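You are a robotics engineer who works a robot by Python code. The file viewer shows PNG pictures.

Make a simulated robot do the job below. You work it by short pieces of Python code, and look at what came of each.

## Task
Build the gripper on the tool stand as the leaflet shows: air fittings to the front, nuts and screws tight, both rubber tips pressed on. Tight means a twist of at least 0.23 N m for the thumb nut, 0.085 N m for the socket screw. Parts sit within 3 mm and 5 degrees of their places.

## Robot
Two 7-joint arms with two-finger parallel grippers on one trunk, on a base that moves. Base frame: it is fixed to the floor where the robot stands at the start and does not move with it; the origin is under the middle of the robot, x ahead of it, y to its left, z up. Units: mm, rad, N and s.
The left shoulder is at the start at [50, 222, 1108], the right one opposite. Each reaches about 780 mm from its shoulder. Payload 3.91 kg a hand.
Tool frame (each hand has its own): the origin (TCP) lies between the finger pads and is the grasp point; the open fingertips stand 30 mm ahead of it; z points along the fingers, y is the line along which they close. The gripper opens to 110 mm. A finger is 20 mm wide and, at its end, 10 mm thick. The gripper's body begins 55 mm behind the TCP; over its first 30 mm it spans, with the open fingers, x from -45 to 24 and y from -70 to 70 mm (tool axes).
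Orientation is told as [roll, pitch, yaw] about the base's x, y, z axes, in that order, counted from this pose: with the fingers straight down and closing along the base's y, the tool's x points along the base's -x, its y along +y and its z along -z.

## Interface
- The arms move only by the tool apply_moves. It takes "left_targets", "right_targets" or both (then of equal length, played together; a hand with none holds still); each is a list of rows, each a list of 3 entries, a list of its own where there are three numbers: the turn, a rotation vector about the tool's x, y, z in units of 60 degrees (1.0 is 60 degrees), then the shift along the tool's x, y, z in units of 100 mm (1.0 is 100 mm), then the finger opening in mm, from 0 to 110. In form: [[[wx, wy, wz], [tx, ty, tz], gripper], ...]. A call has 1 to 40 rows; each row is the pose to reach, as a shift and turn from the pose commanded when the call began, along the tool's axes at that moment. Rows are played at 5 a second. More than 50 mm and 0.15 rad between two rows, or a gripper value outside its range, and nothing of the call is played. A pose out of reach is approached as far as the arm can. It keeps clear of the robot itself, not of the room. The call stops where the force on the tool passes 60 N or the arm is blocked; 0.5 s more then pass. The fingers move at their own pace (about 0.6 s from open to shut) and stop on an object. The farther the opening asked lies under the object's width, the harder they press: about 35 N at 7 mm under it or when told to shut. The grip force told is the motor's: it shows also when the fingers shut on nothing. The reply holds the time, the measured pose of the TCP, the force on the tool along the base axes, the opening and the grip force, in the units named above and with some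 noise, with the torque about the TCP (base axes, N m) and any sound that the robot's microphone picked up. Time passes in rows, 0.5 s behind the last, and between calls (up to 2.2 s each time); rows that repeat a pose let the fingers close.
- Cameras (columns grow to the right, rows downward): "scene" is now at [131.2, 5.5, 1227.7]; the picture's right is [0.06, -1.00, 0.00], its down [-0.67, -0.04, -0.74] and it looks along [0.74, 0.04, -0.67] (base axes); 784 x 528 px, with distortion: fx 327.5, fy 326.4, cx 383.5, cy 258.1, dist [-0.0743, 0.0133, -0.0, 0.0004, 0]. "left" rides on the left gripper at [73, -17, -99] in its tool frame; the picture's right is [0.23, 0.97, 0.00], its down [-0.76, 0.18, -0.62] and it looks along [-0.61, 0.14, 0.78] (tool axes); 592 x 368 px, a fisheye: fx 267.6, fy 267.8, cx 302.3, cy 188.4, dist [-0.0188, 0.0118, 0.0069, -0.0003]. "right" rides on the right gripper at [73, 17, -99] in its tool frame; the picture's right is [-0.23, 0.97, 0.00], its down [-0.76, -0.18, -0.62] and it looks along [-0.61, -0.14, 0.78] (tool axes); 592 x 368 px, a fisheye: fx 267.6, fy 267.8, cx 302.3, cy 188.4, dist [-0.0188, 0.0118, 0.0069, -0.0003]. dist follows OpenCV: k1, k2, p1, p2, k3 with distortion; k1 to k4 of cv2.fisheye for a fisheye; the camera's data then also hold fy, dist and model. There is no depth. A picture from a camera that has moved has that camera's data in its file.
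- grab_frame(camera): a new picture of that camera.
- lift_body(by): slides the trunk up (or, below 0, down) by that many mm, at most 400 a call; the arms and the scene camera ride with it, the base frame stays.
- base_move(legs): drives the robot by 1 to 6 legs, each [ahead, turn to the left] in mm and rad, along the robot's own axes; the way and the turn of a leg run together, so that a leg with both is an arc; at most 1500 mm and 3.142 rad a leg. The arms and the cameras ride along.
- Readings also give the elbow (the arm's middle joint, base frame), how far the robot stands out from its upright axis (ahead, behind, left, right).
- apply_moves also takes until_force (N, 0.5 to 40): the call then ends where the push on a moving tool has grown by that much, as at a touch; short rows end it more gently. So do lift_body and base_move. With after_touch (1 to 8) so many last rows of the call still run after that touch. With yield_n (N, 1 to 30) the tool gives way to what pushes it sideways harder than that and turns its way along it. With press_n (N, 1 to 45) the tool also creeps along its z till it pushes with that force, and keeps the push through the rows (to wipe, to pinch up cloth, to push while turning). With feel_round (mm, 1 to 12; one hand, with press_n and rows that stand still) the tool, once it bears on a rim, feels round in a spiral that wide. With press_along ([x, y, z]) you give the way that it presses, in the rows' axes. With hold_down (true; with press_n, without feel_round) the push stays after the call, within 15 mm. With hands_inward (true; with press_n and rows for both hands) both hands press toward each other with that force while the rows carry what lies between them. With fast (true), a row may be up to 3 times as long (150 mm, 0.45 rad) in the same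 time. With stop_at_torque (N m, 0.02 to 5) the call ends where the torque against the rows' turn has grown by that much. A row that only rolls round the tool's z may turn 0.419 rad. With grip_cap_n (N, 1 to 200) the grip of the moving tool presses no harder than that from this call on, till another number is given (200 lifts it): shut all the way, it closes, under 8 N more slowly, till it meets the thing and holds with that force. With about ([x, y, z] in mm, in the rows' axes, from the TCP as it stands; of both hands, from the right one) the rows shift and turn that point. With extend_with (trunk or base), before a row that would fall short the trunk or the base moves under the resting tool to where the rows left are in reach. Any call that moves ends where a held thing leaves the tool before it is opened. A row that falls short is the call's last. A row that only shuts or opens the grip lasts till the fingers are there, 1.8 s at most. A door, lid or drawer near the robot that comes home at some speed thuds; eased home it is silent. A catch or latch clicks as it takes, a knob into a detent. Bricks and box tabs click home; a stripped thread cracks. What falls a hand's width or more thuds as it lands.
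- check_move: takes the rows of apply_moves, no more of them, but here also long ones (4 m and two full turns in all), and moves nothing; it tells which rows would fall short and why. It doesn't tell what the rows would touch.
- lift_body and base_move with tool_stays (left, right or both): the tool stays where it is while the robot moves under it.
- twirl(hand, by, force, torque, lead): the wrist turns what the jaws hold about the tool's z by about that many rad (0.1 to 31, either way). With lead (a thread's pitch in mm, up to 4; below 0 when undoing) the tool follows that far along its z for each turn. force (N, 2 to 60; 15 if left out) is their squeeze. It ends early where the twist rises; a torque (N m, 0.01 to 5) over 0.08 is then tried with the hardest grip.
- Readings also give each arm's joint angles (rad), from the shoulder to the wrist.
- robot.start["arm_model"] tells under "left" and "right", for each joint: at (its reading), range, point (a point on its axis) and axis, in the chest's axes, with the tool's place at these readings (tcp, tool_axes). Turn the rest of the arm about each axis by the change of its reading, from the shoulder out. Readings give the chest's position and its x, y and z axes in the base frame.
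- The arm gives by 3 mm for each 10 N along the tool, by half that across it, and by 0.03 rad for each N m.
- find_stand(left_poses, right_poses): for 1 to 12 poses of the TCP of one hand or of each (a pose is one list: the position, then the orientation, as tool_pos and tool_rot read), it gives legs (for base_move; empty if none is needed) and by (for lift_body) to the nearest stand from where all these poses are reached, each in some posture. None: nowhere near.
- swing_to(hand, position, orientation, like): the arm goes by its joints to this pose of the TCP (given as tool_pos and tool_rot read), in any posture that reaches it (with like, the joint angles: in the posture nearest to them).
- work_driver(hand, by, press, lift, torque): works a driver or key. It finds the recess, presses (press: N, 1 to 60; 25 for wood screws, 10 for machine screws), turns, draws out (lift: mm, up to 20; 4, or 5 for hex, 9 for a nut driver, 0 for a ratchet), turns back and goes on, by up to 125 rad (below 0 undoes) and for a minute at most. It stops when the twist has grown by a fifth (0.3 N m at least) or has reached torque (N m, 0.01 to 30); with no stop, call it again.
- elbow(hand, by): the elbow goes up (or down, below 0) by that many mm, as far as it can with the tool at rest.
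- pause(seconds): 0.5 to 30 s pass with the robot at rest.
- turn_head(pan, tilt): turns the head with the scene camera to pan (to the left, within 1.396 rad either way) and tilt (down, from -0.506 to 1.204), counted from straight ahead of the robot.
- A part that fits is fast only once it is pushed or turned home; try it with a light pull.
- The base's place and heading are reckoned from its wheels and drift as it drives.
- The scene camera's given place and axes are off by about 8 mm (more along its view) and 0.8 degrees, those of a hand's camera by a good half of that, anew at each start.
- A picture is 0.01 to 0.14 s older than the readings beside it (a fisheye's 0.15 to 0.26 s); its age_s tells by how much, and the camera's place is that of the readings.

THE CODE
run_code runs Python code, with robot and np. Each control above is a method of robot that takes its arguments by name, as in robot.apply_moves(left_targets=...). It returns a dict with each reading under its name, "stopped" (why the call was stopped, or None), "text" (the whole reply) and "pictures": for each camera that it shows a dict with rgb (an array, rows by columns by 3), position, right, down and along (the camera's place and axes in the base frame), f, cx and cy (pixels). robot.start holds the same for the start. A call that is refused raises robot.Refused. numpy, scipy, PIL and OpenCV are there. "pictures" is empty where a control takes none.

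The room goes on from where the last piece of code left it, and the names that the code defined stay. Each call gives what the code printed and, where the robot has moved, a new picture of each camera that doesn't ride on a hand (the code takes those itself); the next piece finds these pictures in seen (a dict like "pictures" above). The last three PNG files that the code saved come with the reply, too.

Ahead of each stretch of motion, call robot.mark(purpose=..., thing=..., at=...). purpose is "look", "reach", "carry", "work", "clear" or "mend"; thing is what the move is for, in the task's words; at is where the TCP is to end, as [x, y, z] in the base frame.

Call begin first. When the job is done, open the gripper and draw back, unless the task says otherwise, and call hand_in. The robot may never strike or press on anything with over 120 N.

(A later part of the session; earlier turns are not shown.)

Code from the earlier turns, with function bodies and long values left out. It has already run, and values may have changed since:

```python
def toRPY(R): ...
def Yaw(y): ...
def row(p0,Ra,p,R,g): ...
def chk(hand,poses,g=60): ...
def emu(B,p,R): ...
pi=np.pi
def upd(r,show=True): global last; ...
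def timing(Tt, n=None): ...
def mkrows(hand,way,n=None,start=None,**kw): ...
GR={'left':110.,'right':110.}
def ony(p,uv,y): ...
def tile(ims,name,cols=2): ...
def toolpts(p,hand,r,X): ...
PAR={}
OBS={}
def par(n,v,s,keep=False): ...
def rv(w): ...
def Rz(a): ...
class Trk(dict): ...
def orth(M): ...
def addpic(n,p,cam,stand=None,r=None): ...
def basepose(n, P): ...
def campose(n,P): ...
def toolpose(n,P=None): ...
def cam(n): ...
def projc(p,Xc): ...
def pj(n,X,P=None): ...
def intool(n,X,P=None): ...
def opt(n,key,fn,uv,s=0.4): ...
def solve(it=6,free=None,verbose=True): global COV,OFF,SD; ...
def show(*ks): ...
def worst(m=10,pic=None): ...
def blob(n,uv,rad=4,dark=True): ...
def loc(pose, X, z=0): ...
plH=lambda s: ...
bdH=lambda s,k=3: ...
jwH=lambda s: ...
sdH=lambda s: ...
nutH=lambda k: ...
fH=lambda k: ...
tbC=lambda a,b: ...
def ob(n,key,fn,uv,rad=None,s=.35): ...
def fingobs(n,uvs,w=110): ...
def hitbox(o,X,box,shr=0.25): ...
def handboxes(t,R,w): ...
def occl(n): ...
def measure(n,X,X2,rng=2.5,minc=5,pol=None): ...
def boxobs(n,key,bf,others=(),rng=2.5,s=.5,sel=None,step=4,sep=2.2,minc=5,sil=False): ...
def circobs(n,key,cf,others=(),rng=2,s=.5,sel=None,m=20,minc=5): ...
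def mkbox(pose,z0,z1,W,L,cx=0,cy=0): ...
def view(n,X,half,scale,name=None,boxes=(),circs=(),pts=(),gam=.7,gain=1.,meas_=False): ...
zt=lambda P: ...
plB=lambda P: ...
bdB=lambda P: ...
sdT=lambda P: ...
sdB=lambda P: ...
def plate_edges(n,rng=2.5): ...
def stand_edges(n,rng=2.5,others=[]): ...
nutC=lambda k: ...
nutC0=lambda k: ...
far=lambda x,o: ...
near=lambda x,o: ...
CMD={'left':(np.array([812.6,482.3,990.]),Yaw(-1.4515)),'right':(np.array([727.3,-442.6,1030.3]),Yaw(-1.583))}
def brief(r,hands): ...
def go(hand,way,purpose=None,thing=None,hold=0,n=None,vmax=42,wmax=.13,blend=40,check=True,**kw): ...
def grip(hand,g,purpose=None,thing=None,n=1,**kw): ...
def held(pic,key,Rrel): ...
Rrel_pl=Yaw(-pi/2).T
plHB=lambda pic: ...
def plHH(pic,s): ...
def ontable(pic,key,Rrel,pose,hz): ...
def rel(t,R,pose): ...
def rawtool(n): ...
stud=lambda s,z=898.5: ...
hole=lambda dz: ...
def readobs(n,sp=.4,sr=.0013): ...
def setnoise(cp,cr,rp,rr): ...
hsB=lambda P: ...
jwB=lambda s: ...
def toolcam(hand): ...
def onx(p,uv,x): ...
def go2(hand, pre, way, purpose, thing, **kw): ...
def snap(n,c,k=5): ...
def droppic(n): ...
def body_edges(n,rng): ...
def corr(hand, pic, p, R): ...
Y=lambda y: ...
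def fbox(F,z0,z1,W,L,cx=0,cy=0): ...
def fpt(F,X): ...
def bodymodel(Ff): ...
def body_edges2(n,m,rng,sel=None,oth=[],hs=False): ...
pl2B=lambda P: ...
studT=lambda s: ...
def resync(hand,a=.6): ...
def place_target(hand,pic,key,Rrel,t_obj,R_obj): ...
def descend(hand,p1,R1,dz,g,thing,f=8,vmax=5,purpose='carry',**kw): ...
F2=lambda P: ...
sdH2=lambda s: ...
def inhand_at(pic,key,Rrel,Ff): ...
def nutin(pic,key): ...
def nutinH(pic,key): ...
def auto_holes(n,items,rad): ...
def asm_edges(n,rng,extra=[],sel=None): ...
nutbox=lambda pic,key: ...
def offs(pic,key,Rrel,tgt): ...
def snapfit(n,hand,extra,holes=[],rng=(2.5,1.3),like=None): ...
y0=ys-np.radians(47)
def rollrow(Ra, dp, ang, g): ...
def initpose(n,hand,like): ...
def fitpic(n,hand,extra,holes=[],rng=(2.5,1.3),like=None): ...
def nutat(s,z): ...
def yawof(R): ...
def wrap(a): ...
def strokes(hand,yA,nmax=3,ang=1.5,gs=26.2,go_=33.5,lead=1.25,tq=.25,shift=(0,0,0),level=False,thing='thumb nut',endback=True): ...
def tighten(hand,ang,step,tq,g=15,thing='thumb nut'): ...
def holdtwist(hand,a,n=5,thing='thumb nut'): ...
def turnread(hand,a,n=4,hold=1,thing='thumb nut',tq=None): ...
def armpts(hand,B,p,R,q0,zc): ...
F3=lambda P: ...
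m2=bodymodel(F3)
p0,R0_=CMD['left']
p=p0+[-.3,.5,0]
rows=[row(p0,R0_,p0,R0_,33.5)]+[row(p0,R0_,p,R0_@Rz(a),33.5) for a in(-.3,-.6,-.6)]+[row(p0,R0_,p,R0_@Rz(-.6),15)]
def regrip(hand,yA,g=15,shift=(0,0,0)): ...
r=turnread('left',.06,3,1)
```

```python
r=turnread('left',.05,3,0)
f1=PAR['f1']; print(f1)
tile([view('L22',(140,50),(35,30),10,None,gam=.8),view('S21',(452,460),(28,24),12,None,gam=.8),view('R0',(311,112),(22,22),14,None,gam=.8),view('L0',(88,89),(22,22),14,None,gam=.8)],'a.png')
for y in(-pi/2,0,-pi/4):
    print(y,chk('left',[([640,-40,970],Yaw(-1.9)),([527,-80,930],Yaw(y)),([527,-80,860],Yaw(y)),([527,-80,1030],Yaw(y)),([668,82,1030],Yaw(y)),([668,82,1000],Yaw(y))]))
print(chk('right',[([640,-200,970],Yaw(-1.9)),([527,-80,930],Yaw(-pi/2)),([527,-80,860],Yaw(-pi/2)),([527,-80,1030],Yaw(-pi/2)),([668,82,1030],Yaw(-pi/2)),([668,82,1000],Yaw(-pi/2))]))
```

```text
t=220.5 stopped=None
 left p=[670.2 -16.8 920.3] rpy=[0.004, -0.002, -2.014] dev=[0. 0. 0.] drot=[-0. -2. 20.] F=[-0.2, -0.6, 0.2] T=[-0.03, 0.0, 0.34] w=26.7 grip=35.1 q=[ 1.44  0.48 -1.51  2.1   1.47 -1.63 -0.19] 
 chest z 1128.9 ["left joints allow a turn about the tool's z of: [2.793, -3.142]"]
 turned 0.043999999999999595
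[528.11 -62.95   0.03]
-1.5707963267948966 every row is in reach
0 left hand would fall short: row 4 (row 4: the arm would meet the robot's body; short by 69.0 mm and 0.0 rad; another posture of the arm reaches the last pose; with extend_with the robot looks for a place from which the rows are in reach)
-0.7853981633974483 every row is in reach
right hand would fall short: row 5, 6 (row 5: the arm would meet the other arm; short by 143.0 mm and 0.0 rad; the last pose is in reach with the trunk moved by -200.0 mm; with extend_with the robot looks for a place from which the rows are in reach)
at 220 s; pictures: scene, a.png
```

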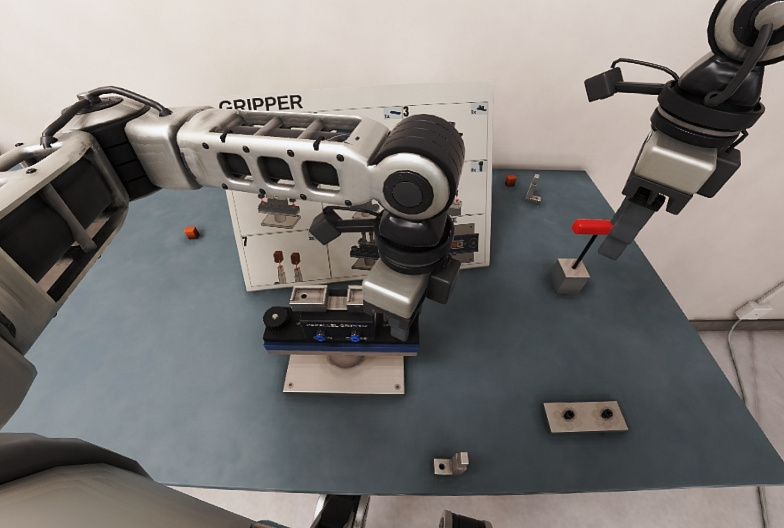

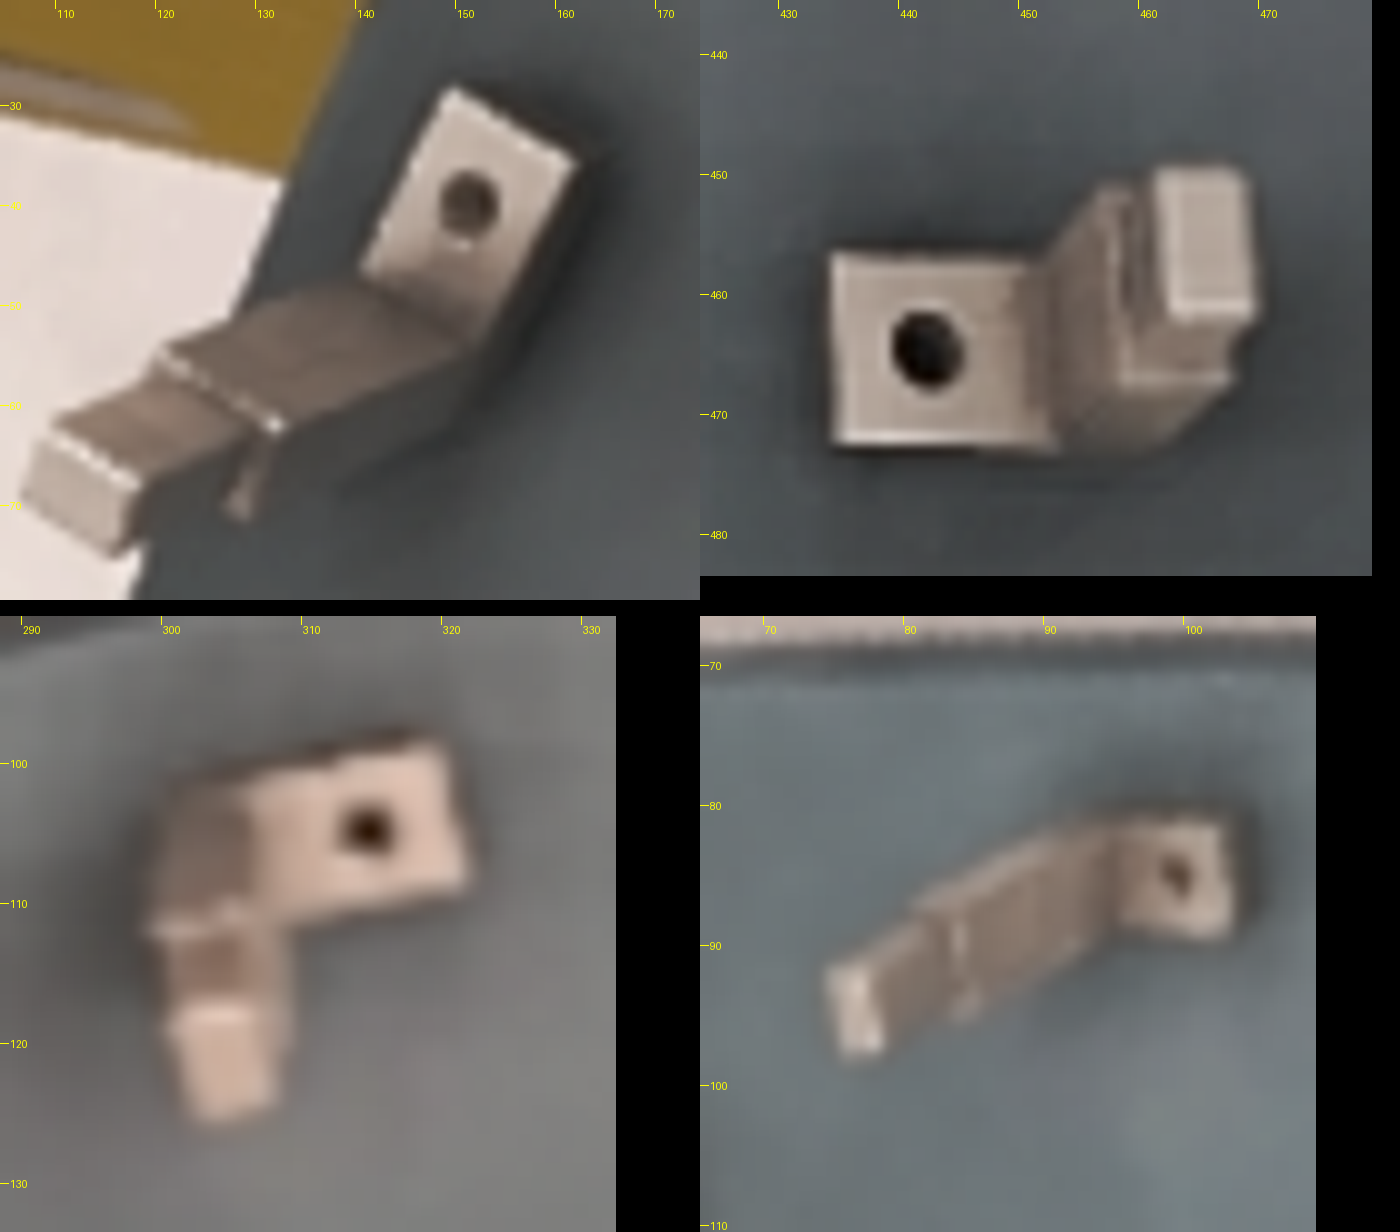

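```python
par('fg',[16,8,22,10,45,12,7.5,63],np.array([2,2,2,2,6,2,2,6.]))  # W b a t h1 w2 t2 h2
def fingermodel(Ff):
    m={}
    m['foot']=lambda P:fbox(Ff(P),0,P['f_h'][0],P['fg'][0],P['fg'][1]+P['fg'][2],0,(P['fg'][1]-P['fg'][2])/2)
    m['up']=lambda P:fbox(Ff(P),P['f_h'][0],P['fg'][4],P['fg'][0],P['fg'][3],0,-P['fg'][2]+P['fg'][3]/2)
    m['ten']=lambda P:fbox(Ff(P),P['fg'][4],P['fg'][7],P['fg'][5],P['fg'][6],0,-P['fg'][2]+P['fg'][3]/2)
    m['hole']=lambda P:fpt(Ff(P),[0,0,P['f_h'][0]])
    m['top']=lambda P,sx=0,sy=0:fpt(Ff(P),[sx*P['fg'][5]/2,-P['fg'][2]+P['fg'][3]/2+sy*P['fg'][6]/2,P['fg'][7]])
    m['boxes']=[m['foot'],m['up'],m['ten']]
    return m
ontab=lambda k:(lambda P:(np.array([P[k][0],P[k][1],zt(P)]),Rz(P[k][2])))
mf1=fingermodel(ontab('f1')); mf2=fingermodel(ontab('f2'))
for n,uv in(('L22',(112.5,68.5)),('S21',(465.7,455.7)),('R0',(304.7,121.5)),('L0',(76.8,94.6))): opt(n,'f1top',mf1['top'],uv,.5)
opt('L22','f1c',lambda P:fpt(ontab('f1')(P),[[-P['fg'][0]/2,P['fg'][1],P['f_h'][0]],[P['fg'][0]/2,P['fg'][1],P['f_h'][0]],[P['fg'][0]/2,-P['fg'][2]+P['fg'][3],P['fg'][4]],[-P['fg'][0]/2,-P['fg'][2]+P['fg'][3],P['fg'][4]]]),[(149.6,27.9),(162.4,35.5),(132.3,62),(120,54.3)],.5)
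solve(4)
def finger_edges(n,m,rng,oth=[],sel=None,minc=10,key='f'):
    S=(lambda l,u:True) if sel is None else sel
    boxobs(n,key+'foot',m['foot'],[m['up'],m['ten']]+oth,rng=rng,step=3,sel=lambda l,u:l[2]==1 and l[1]>-.3 and S(l,u),minc=minc,sep=1.2)
    boxobs(n,key+'up',m['up'],[m['ten']]+oth,rng=rng,step=3,sil=True,sel=lambda l,u:l[2]>-1 and S(l,u),minc=minc,sep=1.2)
    boxobs(n,key+'ten',m['ten'],oth,rng=rng,step=3,sel=lambda l,u:l[2]>-1 and S(l,u),minc=minc,sep=1.5)
for g in(1.5,1.):
    for n in('L22','S21','R0'): finger_edges(n,mf1,g)
    solve(3)
worst(5); show('f1','fg','f_h','zt')
tile([view('L22',(140,50),(35,30),10,None,mf1['boxes'],gam=.8),view('S21',(452,460),(28,24),12,None,mf1['boxes'],gam=.8)],'a.png')
```

```text
rms 0.46859119986823194 n 2313 step 0.15987475796120246
rms 0.4673230745135545 n 2388 step 0.030769859953980717
rms 0.4660682492267292 n 2387 step 0.004567623825153629
[(2.6, ('L10', 'nc')), (2.1, ('S2', 'n1b')), (2.0, ('L2', 'n1b')), (2.0, ('L24', 'read')), (1.9, ('R0', 'read'))]
f1 [528.171 -63.019   0.011] +- [0.25  0.328 0.009]
fg [15.767  9.131 20.932  9.511 43.396 11.045  7.6   61.304] +- [0.215 0.28  0.284 0.334 0.623 0.276 0.242 0.503]
f_h [8.542] +- [0.505]
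zt [798.103] +- [0.494]
at 220 s; pictures: a.png
```

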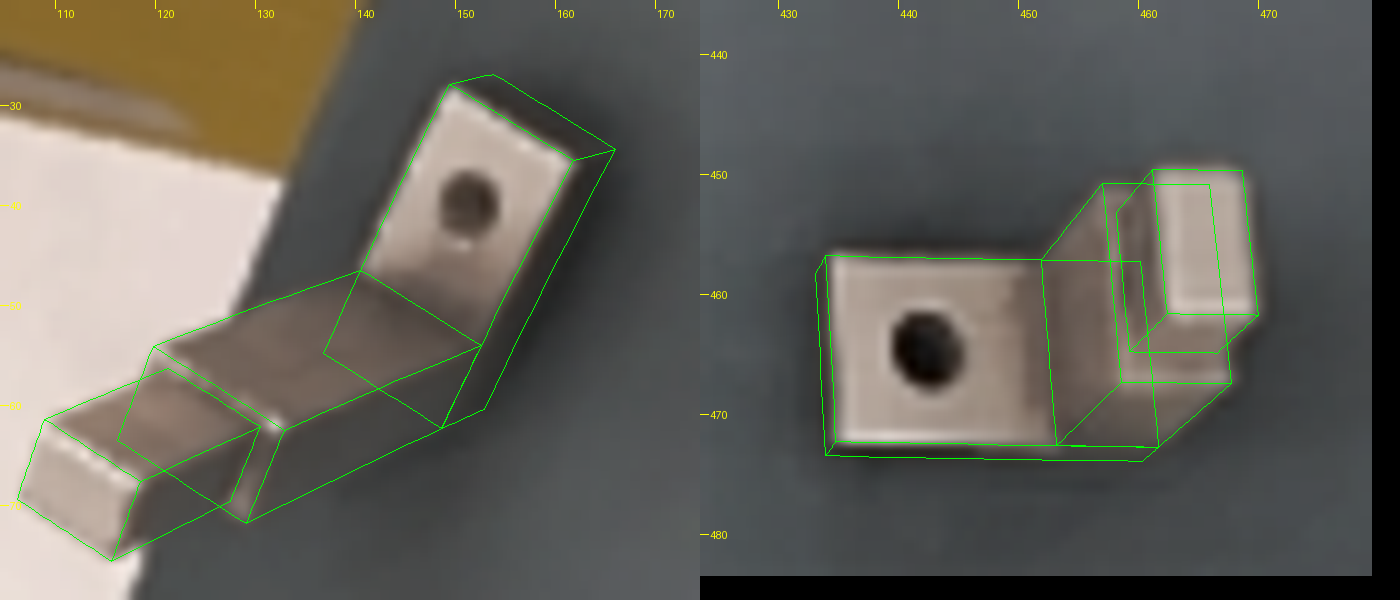

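```python
p0,Ra=CMD['left']; Rb=Ra@Rz(-.03)
go2('left',[(p0,Rb,34),(p0,Rb,34)],[(p0+[0,0,28],Rb,34)],'clear','thumb nut')
up1=fpt(ontab('f1')(PAR),[0,-16.1,0])[0]; Rf=Yaw(PAR['f1'][2]-pi/2); print(up1)
go('left',[([630,-62,952],Yaw(-1.85),36),([up1[0]+2,up1[1],925],Rf,36),([up1[0]+2,up1[1],897],Rf,36)],'reach','finger',hold=2,blend=25,vmax=36)
snap('L25','left'); readobs('L25',1.2,.0015); snap('S25','scene')
view('L25',(296,144),(200,144),3,'a.png',mf1['boxes'],gam=.7)
```

```text
t=221.9 stopped=None
 left p=[671.1 -16.8 947.8] rpy=[0.003, -0.006, -2.0] dev=[ 0.9  0.  -0.5] drot=[-3.  1.  4.] F=[0.7, 0.3, -0.1] T=[0.01, -0.04, 0.04] w=34.2 grip=0.0 q=[ 1.49  0.48 -1.45  2.1   1.54 -1.67 -0.17] 
 chest z 1128.9 ["left joints allow a turn about the tool's z of: [2.793, -3.142]"]
[528.35 -79.12 798.1 ]
t=223.8 stopped=None
 left p=[531.7 -78.6 897.1] rpy=[0.003, -0.008, -1.552] dev=[1.35 0.52 0.1 ] drot=[-8. -3.  8.] F=[-0.8, -0.3, -0.5] T=[0.0, 0.02, 0.02] w=35.8 grip=0.0 q=[ 1.38  0.05 -1.63  2.19  1.37 -1.62  0.8 ] 
 chest z 1130.2 ["left joints allow a turn about the tool's z of: [3.84, -2.269]"]
at 224 s; pictures: scene, a.png
```

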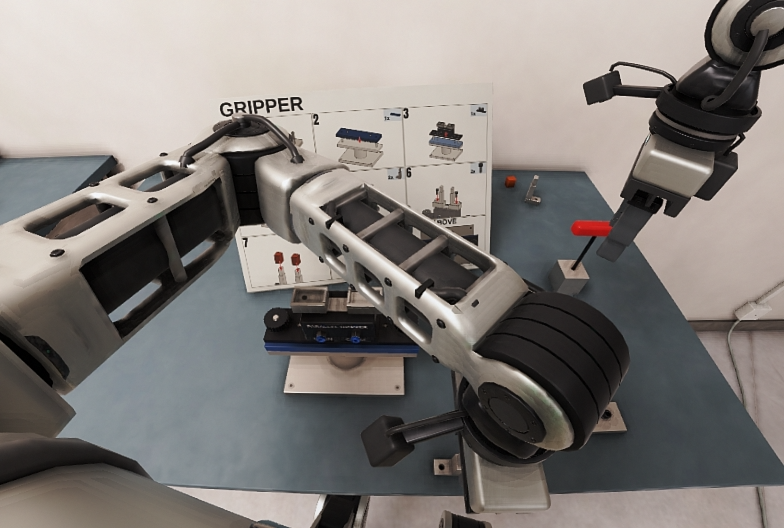

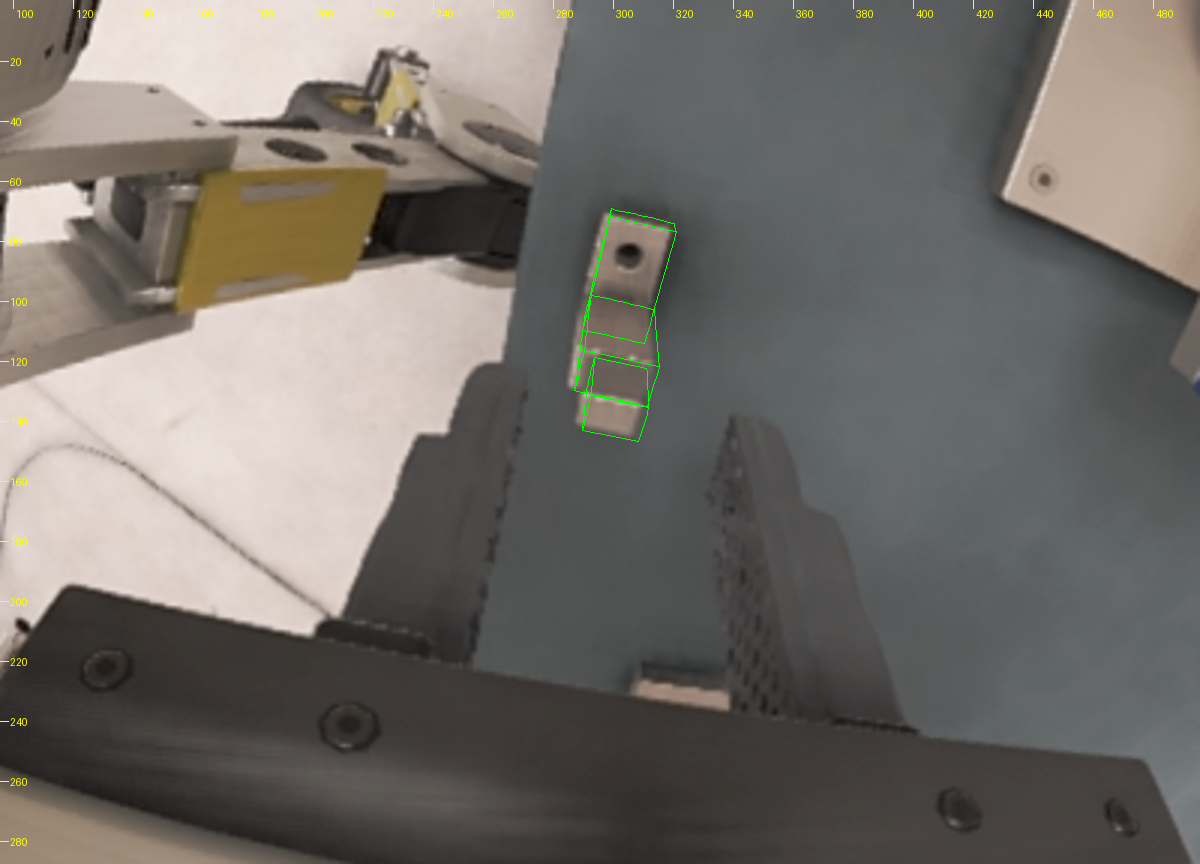

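```python
readobs('L24',1.2,.0015)
ob('L25','f1',fH('f1'),(305,84.5),6); ob('L25','sR',sdH(-1),(443.5,59.3),4); opt('L25','f1top',mf1['top'],(298,138),.7)
solve(2,free=lambda k:k=='n_L25',verbose=False)
for g in(1.5,1.):
    finger_edges('L25',mf1,g); boxobs('L25','sdB',sdB,[sdT],rng=g,sel=lambda l,u:l[2]==1 and l[0]!=1 and u[0]<485); solve(3)
worst(4,['L25']); show('f1','fg','f_h'); print(toolpose('L25')[0],toRPY(toolpose('L25')[1])*1000)
up1=fpt(ontab('f1')(PAR),[0,-16.1,0])[0]; Rf=Yaw(PAR['f1'][2]-pi/2)
p,R=corr('left','L25',[up1[0],up1[1],848],Rf); print(p-CMD['left'][0])
go('left',[(p+[0,0,30],R,30),(p,R,26)],'reach','finger',vmax=22,blend=10)
grip('left',5,n=2)
snap('L26','left'); readobs('L26',1.2,.0015); initpose('L26','left','L25')
view('L26',(305,140),(70,70),6,'a.png',mf1['boxes'],gam=.7)
```

```text
rms 0.4646216444245142 n 2457 step 0.03339527287330808
rms 0.46487901184822616 n 2457 step 0.0009898813825176505
[(0.9, ('L25', 'sR')), (0.7, ('L25', 'read')), (0.6, ('L25', 'fup')), (0.6, ('L25', 'f1'))]
f1 [528.124 -62.888   0.005] +- [0.239 0.312 0.006]
fg [15.866  9.007 20.994  9.382 43.402 11.091  7.453 61.091] +- [0.178 0.197 0.259 0.304 0.584 0.174 0.159 0.474]
f_h [8.565] +- [0.492]
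[530.71 -79.43 895.89] [    1.98    -7.63 -1551.32]
[ -2.51   0.45 -47.89]
t=225.2 stopped=None
 left p=[527.6 -79.1 846.2] rpy=[0.001, 0.002, -1.569] dev=[-0.24 -0.43 -2.91] drot=[-6. -3.  5.] F=[0.0, 0.0, 0.1] T=[-0.01, 0.02, 0.0] w=25.8 grip=0.0 q=[ 1.31  0.05 -1.76  2.14  1.24 -1.55  0.77] 
 chest z 1130.2 ["left joints allow a turn about the tool's z of: [3.84, -1.047]"]
t=226.0 stopped=None
 left p=[529.7 -78.9 846.4] rpy=[0.001, 0.002, -1.569] dev=[ 1.86 -0.23 -2.71] drot=[-6. -3.  5.] F=[-0.1, 0.1, -0.4] T=[0.0, 0.0, 0.02] w=15.2 grip=32.3 q=[ 1.31  0.05 -1.76  2.14  1.24 -1.55  0.76] 
 chest z 1130.2 ["left joints allow a turn about the tool's z of: [3.84, -1.047]"]
at 226 s; pictures: scene, a.png
```

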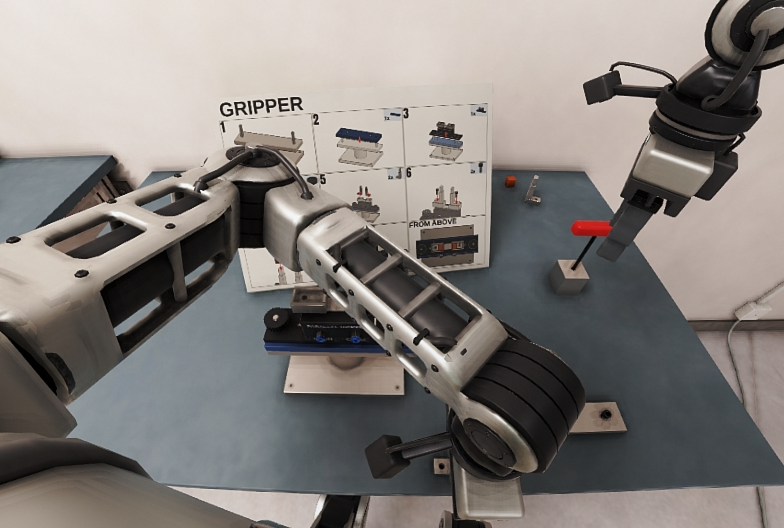

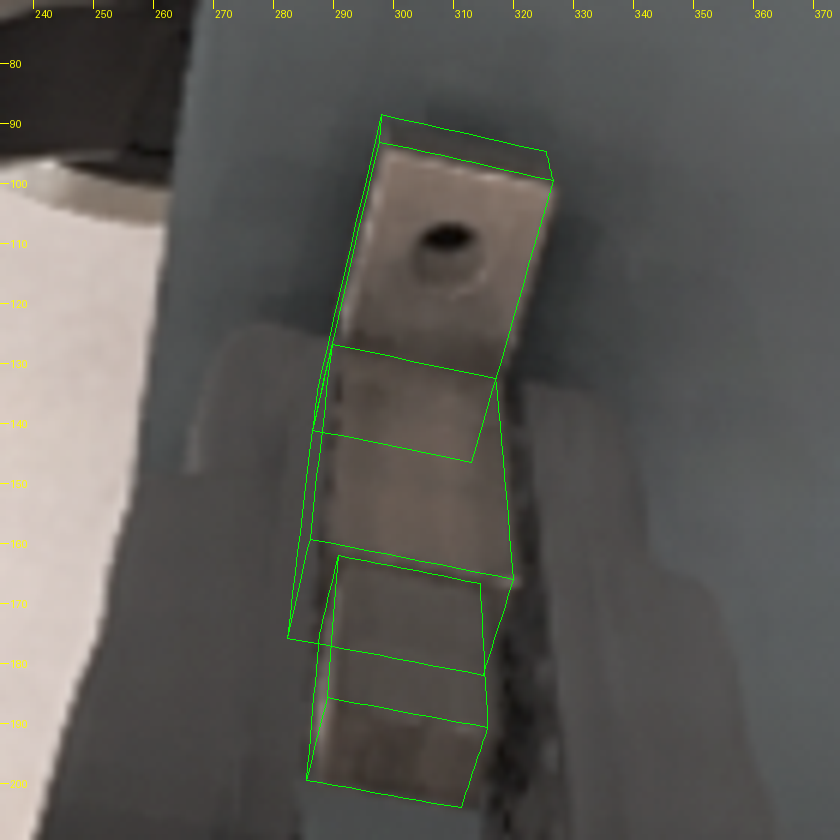

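```python
par('f1h',[16.1,0,48.3,0,0,0],np.array([1.5,.25,1.5,.005,.012,.015]))
def ontable2(pic,key,Rrel):
    def f(P):
        t,R=held(pic,key,Rrel)(P); return np.r_[(t[2]-zt(P))/.15,R[2,0]/.006,R[2,1]/.004]
    return f
OBS[('L26','ontable')]=ontable2('L26','f1h',Rrel_pl)
mh=fingermodel(held('L26','f1h',Rrel_pl))
circ=lambda m,r=3.4:(lambda P:(m['hole'](P)[0],np.eye(3),r))
opt('L26','fh',mh['hole'],(309.2,112.3),.4)
u=pj('L26',sdH(-1)(PAR))[0]; print(u); ob('L26','sR',sdH(-1),u,4.5)
solve(2)
for g in(1.5,1.):
    finger_edges('L26',mh,g,minc=6); boxobs('L26','sdB',sdB,[sdT],rng=g,sel=lambda l,u:l[2]==1 and l[0]!=1 and u[0]<520); solve(3)
worst(4,['L26']); show('f1h','fg')
def pocket(s): return fpt(F3(PAR),[0,s*PAR['bd_d'][3]+PAR['jofs'][0 if s==1 else 1],PAR['bd_d'][4]])[0]
yb=PAR['body3'][2]; e=PAR['f1h']; Rt=Rz(yb)@(rv(e[3:])@Rrel_pl).T; tp=pocket(1)-Rt@e[:3]+[1.2,0,11]; print(pocket(1),tp,toRPY(Rt))
resync('left',.5); p0,Ra=CMD['left']
go('left',[(p0+[5,0,50],Ra,5),([600,-15,1000],Ra,5),([tp[0]-5,tp[1]-10,1032],Rt,5),([tp[0],tp[1],1020],Rt,5),(tp,Rt,5)],'carry','finger',hold=2,blend=35,vmax=38)
snap('L27','left'); readobs('L27',1.2,.0015); initpose('L27','left','L13'); snap('S27','scene')
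mh=fingermodel(held('L27','f1h',Rrel_pl))
tile([view('L27',(300,110),(110,100),5,None,mh['boxes']+[m2['jw1'],m2['jw-1'],sdB],gam=.7),view('S27',pocket(1),(50,40),9,None,mh['boxes']+[m2['jw1'],m2['jw-1']],gam=.7)],'a.png',1)
```

```text
[482.09  77.69]
rms 0.464442285659395 n 2470 step 0.06807697766568828
rms 0.4622055427808141 n 2512 step 0.007846567466169373
rms 0.46268182070772074 n 2514 step 0.0012607085908196859
[(1.4, ('L26', 'sR')), (0.5, ('L26', 'ften')), (0.4, ('L26', 'read')), (0.3, ('L26', 'ffoot'))]
f1h [15.973  0.154 48.123  0.    -0.001 -0.001] +- [0.295 0.139 0.594 0.004 0.004 0.011]
fg [15.917  9.023 20.968  9.346 43.501 11.093  7.384 61.197] +- [0.165 0.156 0.253 0.303 0.573 0.174 0.142 0.446]
[667.16  98.07 941.96] [ 668.52   82.05 1001.07] [ 0.    0.   -1.55]
t=228.7 stopped=None
 left p=[ 666.2   82.2 1004.2] rpy=[-0.001, 0.003, -1.55] dev=[-2.32  0.15  3.13] drot=[2. 1. 0.] F=[-0.2, 0.8, -1.0] T=[0.02, 0.03, 0.0] w=15.2 grip=31.6 q=[ 1.64  0.84 -1.36  2.31  1.78 -1.73  0.16] 
 chest z 1127.4 ["left joints allow a turn about the tool's z of: [3.142, -2.793]"]
at 229 s; pictures: scene, a.png
```

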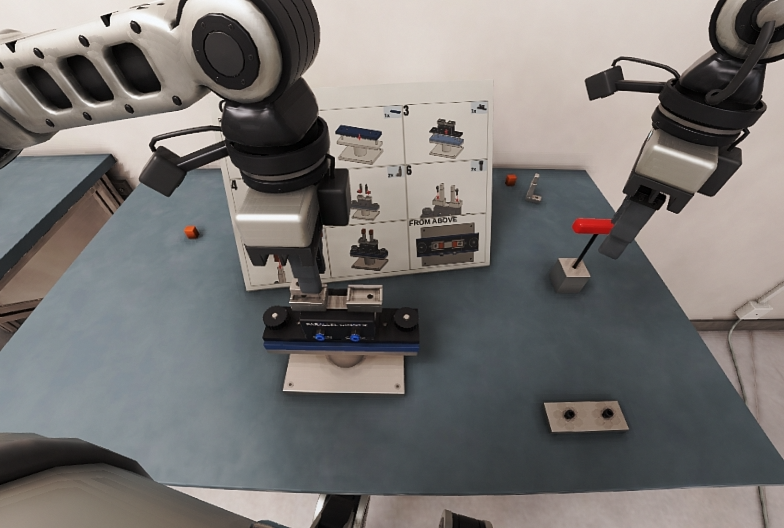

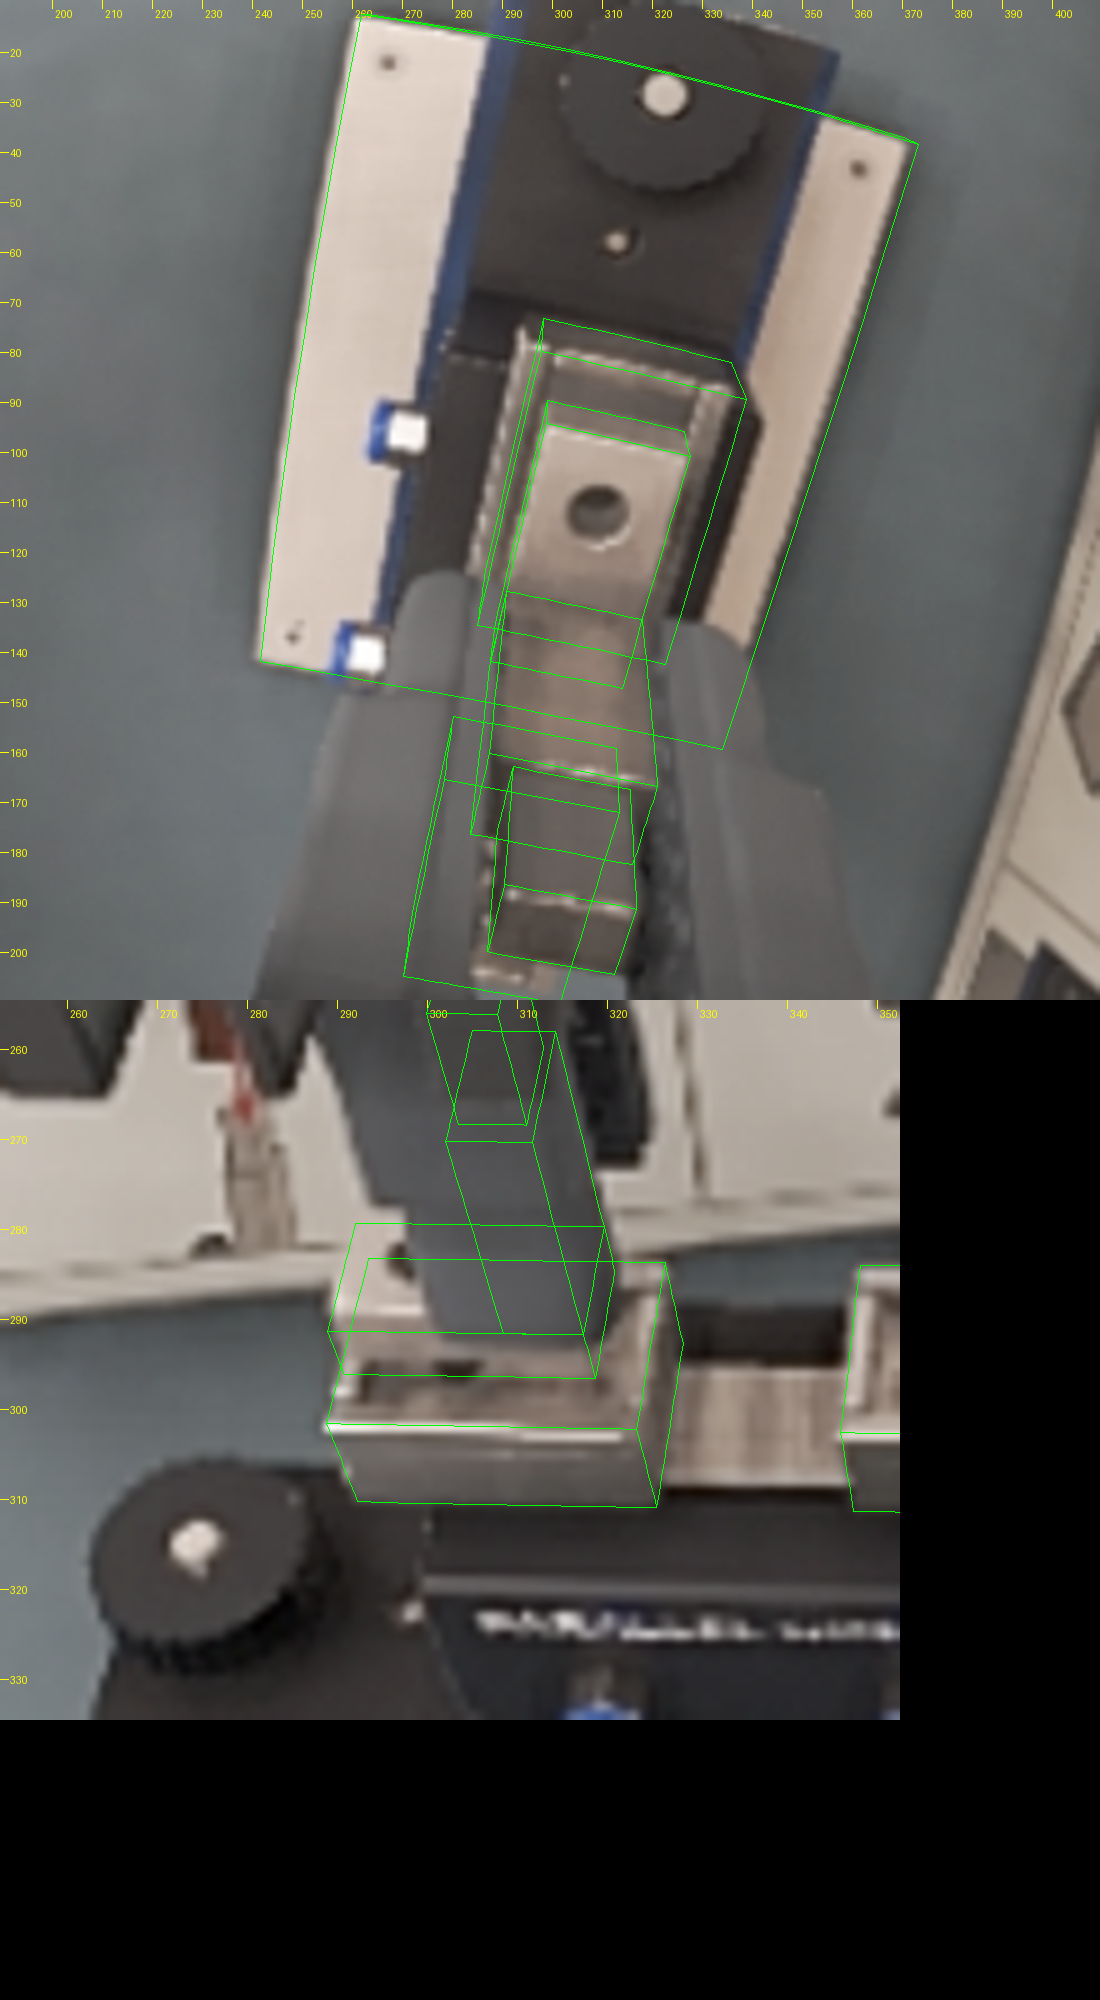

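```python
ob('L27','sL',sdH(1),(267.3,22),3.5); ob('L27','sL2',sdH2(1),(361.2,43.2),3.5); ob('L27','sR',sdH(-1),(248,136.8),3)
opt('L27','stL',studT(1),blob('L27',(322.5,28.3),7,False),.4); opt('L27','fh',mh['hole'],(309.2,112.5),.4)
auto_holes('S27',[('sL',sdH(1)),('sR',sdH(-1))],3.5); auto_holes('S27',[('jh-1',m2['jh-1'])],4.5)
solve(2)
for g in(2,1.2):
    asm_edges('L27',g,mh['boxes']); finger_edges('L27',mh,g,minc=6); asm_edges('S27',g,mh['boxes']); solve(3)
worst(5,['L27','S27']); show('f1h','body3')
print('pocket - finger',pocket(1)-held('L27','f1h',Rrel_pl)(PAR)[0],rel(*held('L27','f1h',Rrel_pl)(PAR),PAR['body3'])[1],toolpose('L27')[0])
view('L27',(310,105),(45,45),11,'a.png',mh['boxes']+[m2['jw1']],gam=.7,meas_=True)
```

```text
sL [-0.1 -0.1]; sR [-0.1 -0.1]; jh-1 [-0.1  0. ]; rms 0.46225690276967424 n 2536 step 0.17759289261989158
rms 0.45961569564310045 n 2768 step 0.010260803083494469
rms 0.4550157849555186 n 2766 step 0.0019604480738318257
[(0.7, ('L27', 'sL2')), (0.7, ('L27', 'sL')), (0.6, ('L27', 'sR')), (0.6, ('L27', 'ften')), (0.5, ('L27', 'jw1'))]
f1h [15.916  0.134 48.052  0.    -0.001 -0.004] +- [0.273 0.13  0.585 0.004 0.004 0.009]
body3 [668.084  61.525   0.021] +- [0.216 0.273 0.001]
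pocket - finger [  1.21  -0.24 -14.65] [ 2.23 -0.2   4.13] [ 666.27   82.46 1004.44]
at 229 s; pictures: a.png
```

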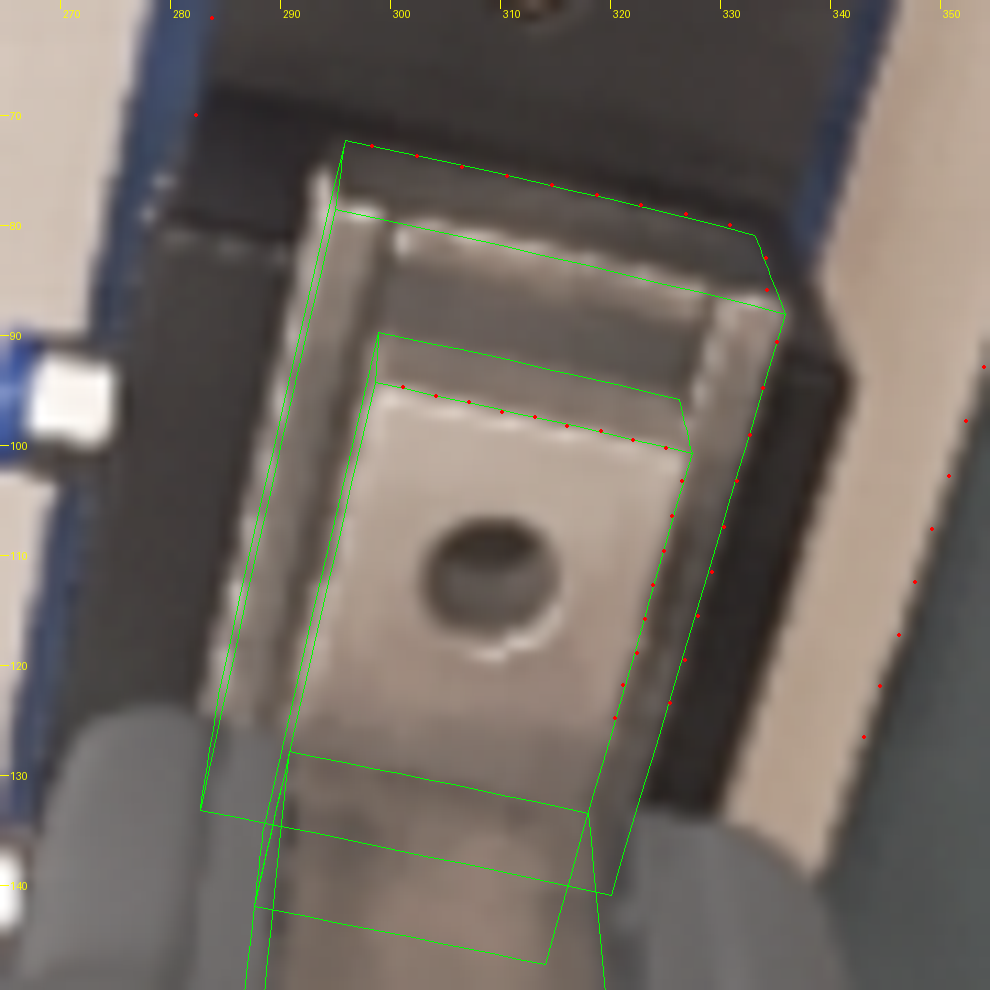

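```python
d=pocket(1)-held('L27','f1h',Rrel_pl)(PAR)[0]; p0,Ra=CMD['left']
r=descend('left',p0+[d[0]*.9,d[1]*.9,-3],Rz(-.003)@Ra,16,5,'finger',f=5,vmax=3)
snap('L28','left'); mh=fingermodel(held('L28','f1h',Rrel_pl))
fitpic('L28','left',mh['boxes'],[('sL',sdH(1)),('sL2',sdH2(1))],like='L27')
print('pocket - finger',pocket(1)-held('L28','f1h',Rrel_pl)(PAR)[0],rel(*held('L28','f1h',Rrel_pl)(PAR),PAR['body3'])[1],toolpose('L28')[0])
view('L28',(310,115),(45,45),10,'a.png',gam=.7)
```

```text
t=230.5 stopped=stopped in row 7 (left hand): the force on the tool changed by as much as was asked; the commanded pose now lies on the row's line, as far along as the tool got
 left p=[666.7  81.3 990.9] rpy=[-0.002, 0.008, -1.546] dev=[-2.9  -0.54  8.83] drot=[7. 2. 7.] F=[0.4, 3.5, 1.4] T=[0.12, 0.03, 0.0] w=15.2 grip=32.2 q=[ 1.61  0.84 -1.38  2.32  1.74 -1.72  0.16] 
 chest z 1127.3 ["left joints allow a turn about the tool's z of: [3.142, -2.793]", "stopped in row 7 (left hand): the force on the tool changed by as much as was asked; the commanded pose now lies on the row's line, as far along as the tool got"]
sL [-1.  -0.1]; sL2 [-0.4 -0.6]; [(0.9, ('L28', 'read')), (0.6, ('L28', 'sL')), (0.6, ('L28', 'bdB')), (0.6, ('L28', 'sL2'))]
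pocket - finger [ 0.24  0.53 -1.51] [ 6.14 -0.05  5.88] [667.28  81.51 991.23]
at 231 s; pictures: scene, a.png
```

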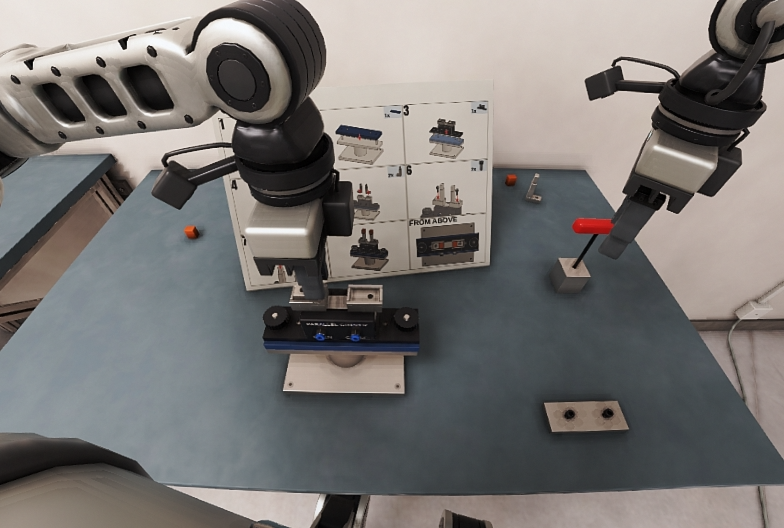

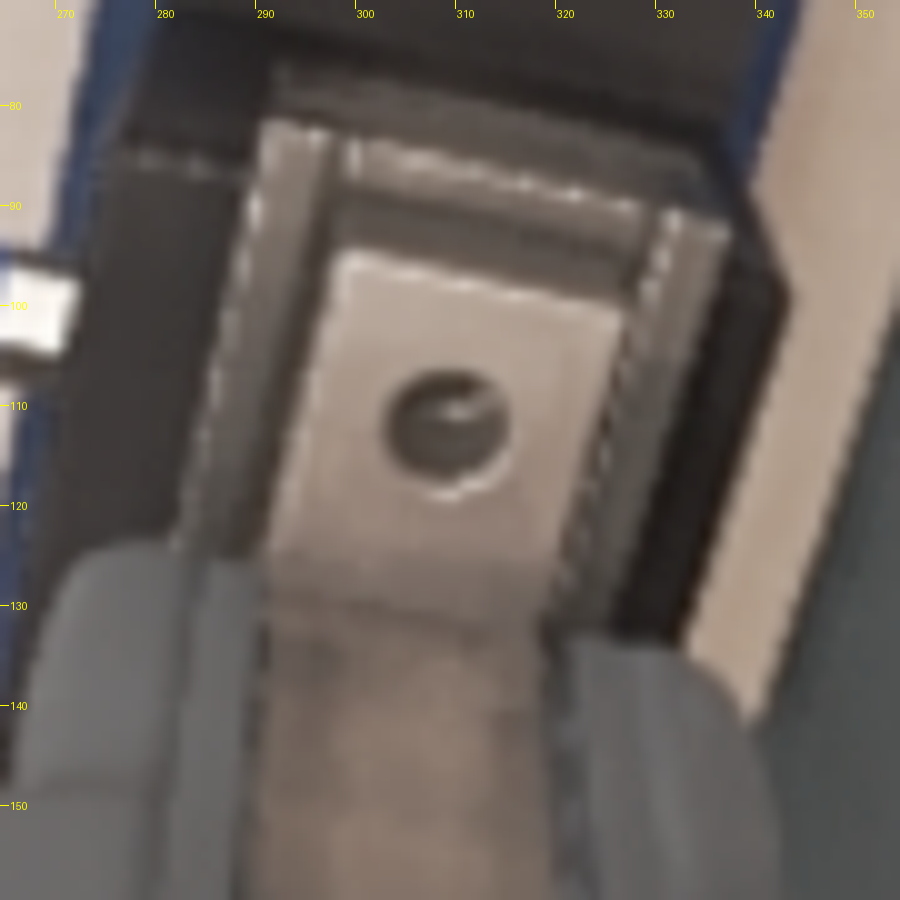

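```python
p0,Ra=CMD['left']
r=descend('left',p0+[.1,1.1,-.2],Ra,5,5,'finger',f=6,vmax=1.5)
snap('L29','left'); mh=fingermodel(held('L29','f1h',Rrel_pl))
fitpic('L29','left',mh['boxes'],[('sL',sdH(1)),('sL2',sdH2(1))],like='L28')
print('pocket - finger',pocket(1)-held('L29','f1h',Rrel_pl)(PAR)[0],rel(*held('L29','f1h',Rrel_pl)(PAR),PAR['body3'])[1],toolpose('L29')[0])
view('L29',(310,115),(45,45),10,'a.png',gam=.7)
```

```text
t=231.9 stopped=stopped in row 4 (left hand): the force on the tool changed by as much as was asked; the commanded pose now lies on the row's line, as far along as the tool got
 left p=[667.2  81.5 990.9] rpy=[-0.005, 0.002, -1.549] dev=[-2.5  -1.44  5.2 ] drot=[1. 5. 4.] F=[-3.4, 0.3, 1.7] T=[0.02, 0.07, 0.03] w=15.2 grip=32.3 q=[ 1.6   0.84 -1.38  2.31  1.74 -1.72  0.15] 
 chest z 1127.3 ["left joints allow a turn about the tool's z of: [3.142, -2.793]", "stopped in row 4 (left hand): the force on the tool changed by as much as was asked; the commanded pose now lies on the row's line, as far along as the tool got"]
sL [-0.3  0.6]; sL2 [0.4 0.7]; [(1.0, ('L29', 'sL')), (1.0, ('L29', 'sL2')), (0.7, ('L29', 'read')), (0.6, ('L29', 'bdB'))]
pocket - finger [-0.08  0.42 -1.53] [1.61 3.28 4.45] [667.73  81.84 991.32]
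at 232 s; pictures: scene, a.png
```

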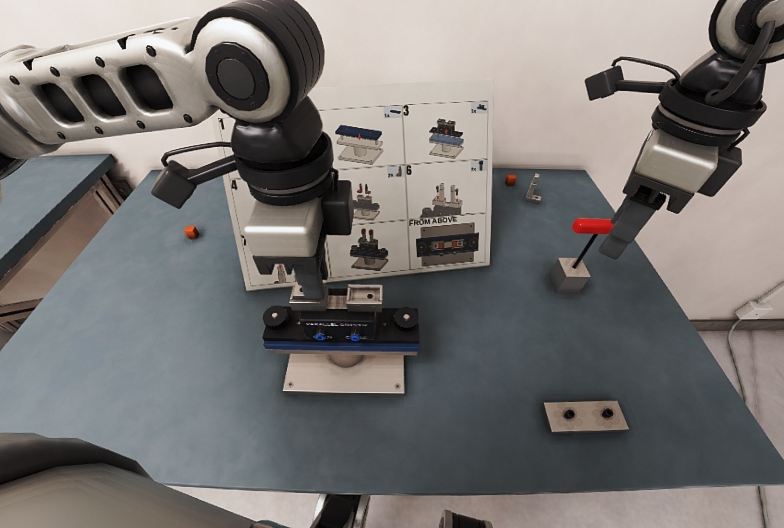

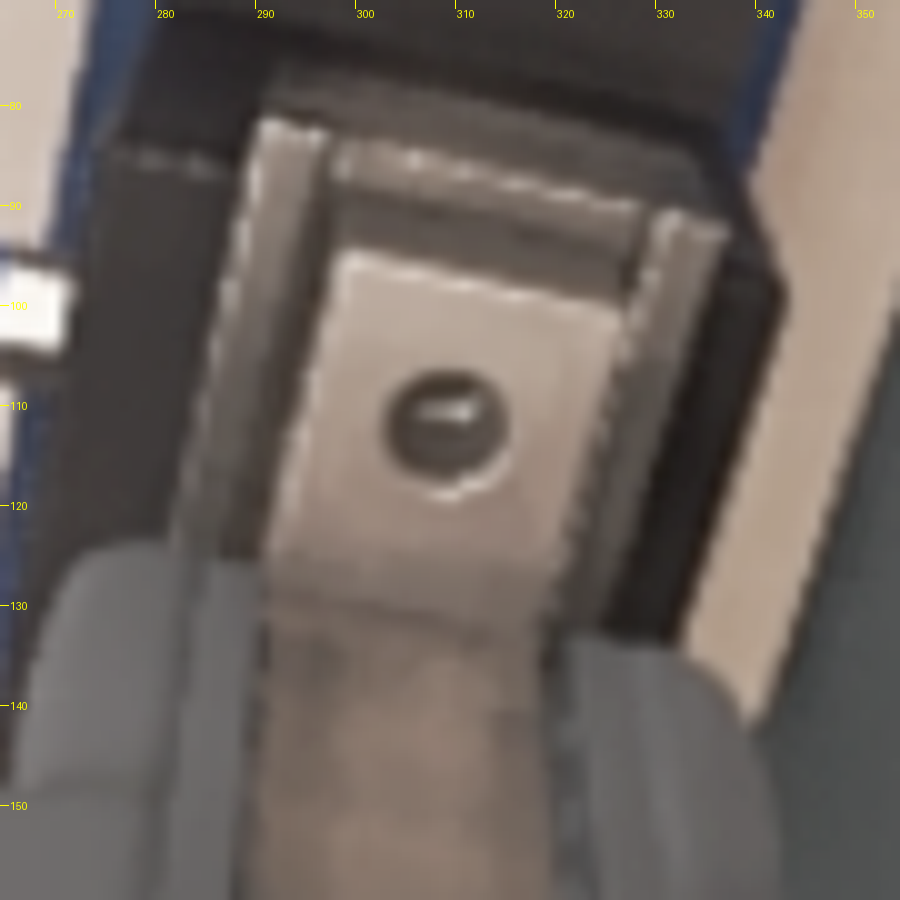

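```python
p0,Ra=CMD['left']; p1=p0+[-.6,0,0]
go2('left',[(p1,Ra,30),(p1,Ra,30)],[(p1+[0,0,62],Ra,30),([700,200,1050],Yaw(-1.5),34),([745,310,1010],Yaw(-1.5),36)],'clear','finger',blend=25)
snap('S30','scene')
tile([view('L25',(150,80),(150,80),4,None,gam=.8),view('L26',(150,80),(150,80),4,None,gam=.8),view('S30',pocket(1)+[0,-30,15],(75,40),8,None,gam=.8)],'a.png',1)
```

```text
t=234.8 stopped=None
 left p=[ 744.3  313.2 1010. ] rpy=[-0.002, -0.004, -1.496] dev=[-0.7  3.2  0. ] drot=[-4.  2.  4.] F=[0.2, 0.1, 0.1] T=[0.0, 0.01, 0.01] w=35.1 grip=0.0 q=[ 1.5   1.53 -1.23  2.07  1.7  -1.8  -0.74] 
 chest z 1127.4 ["left joints allow a turn about the tool's z of: [2.269, -3.665]"]
at 235 s; pictures: scene, a.png
```

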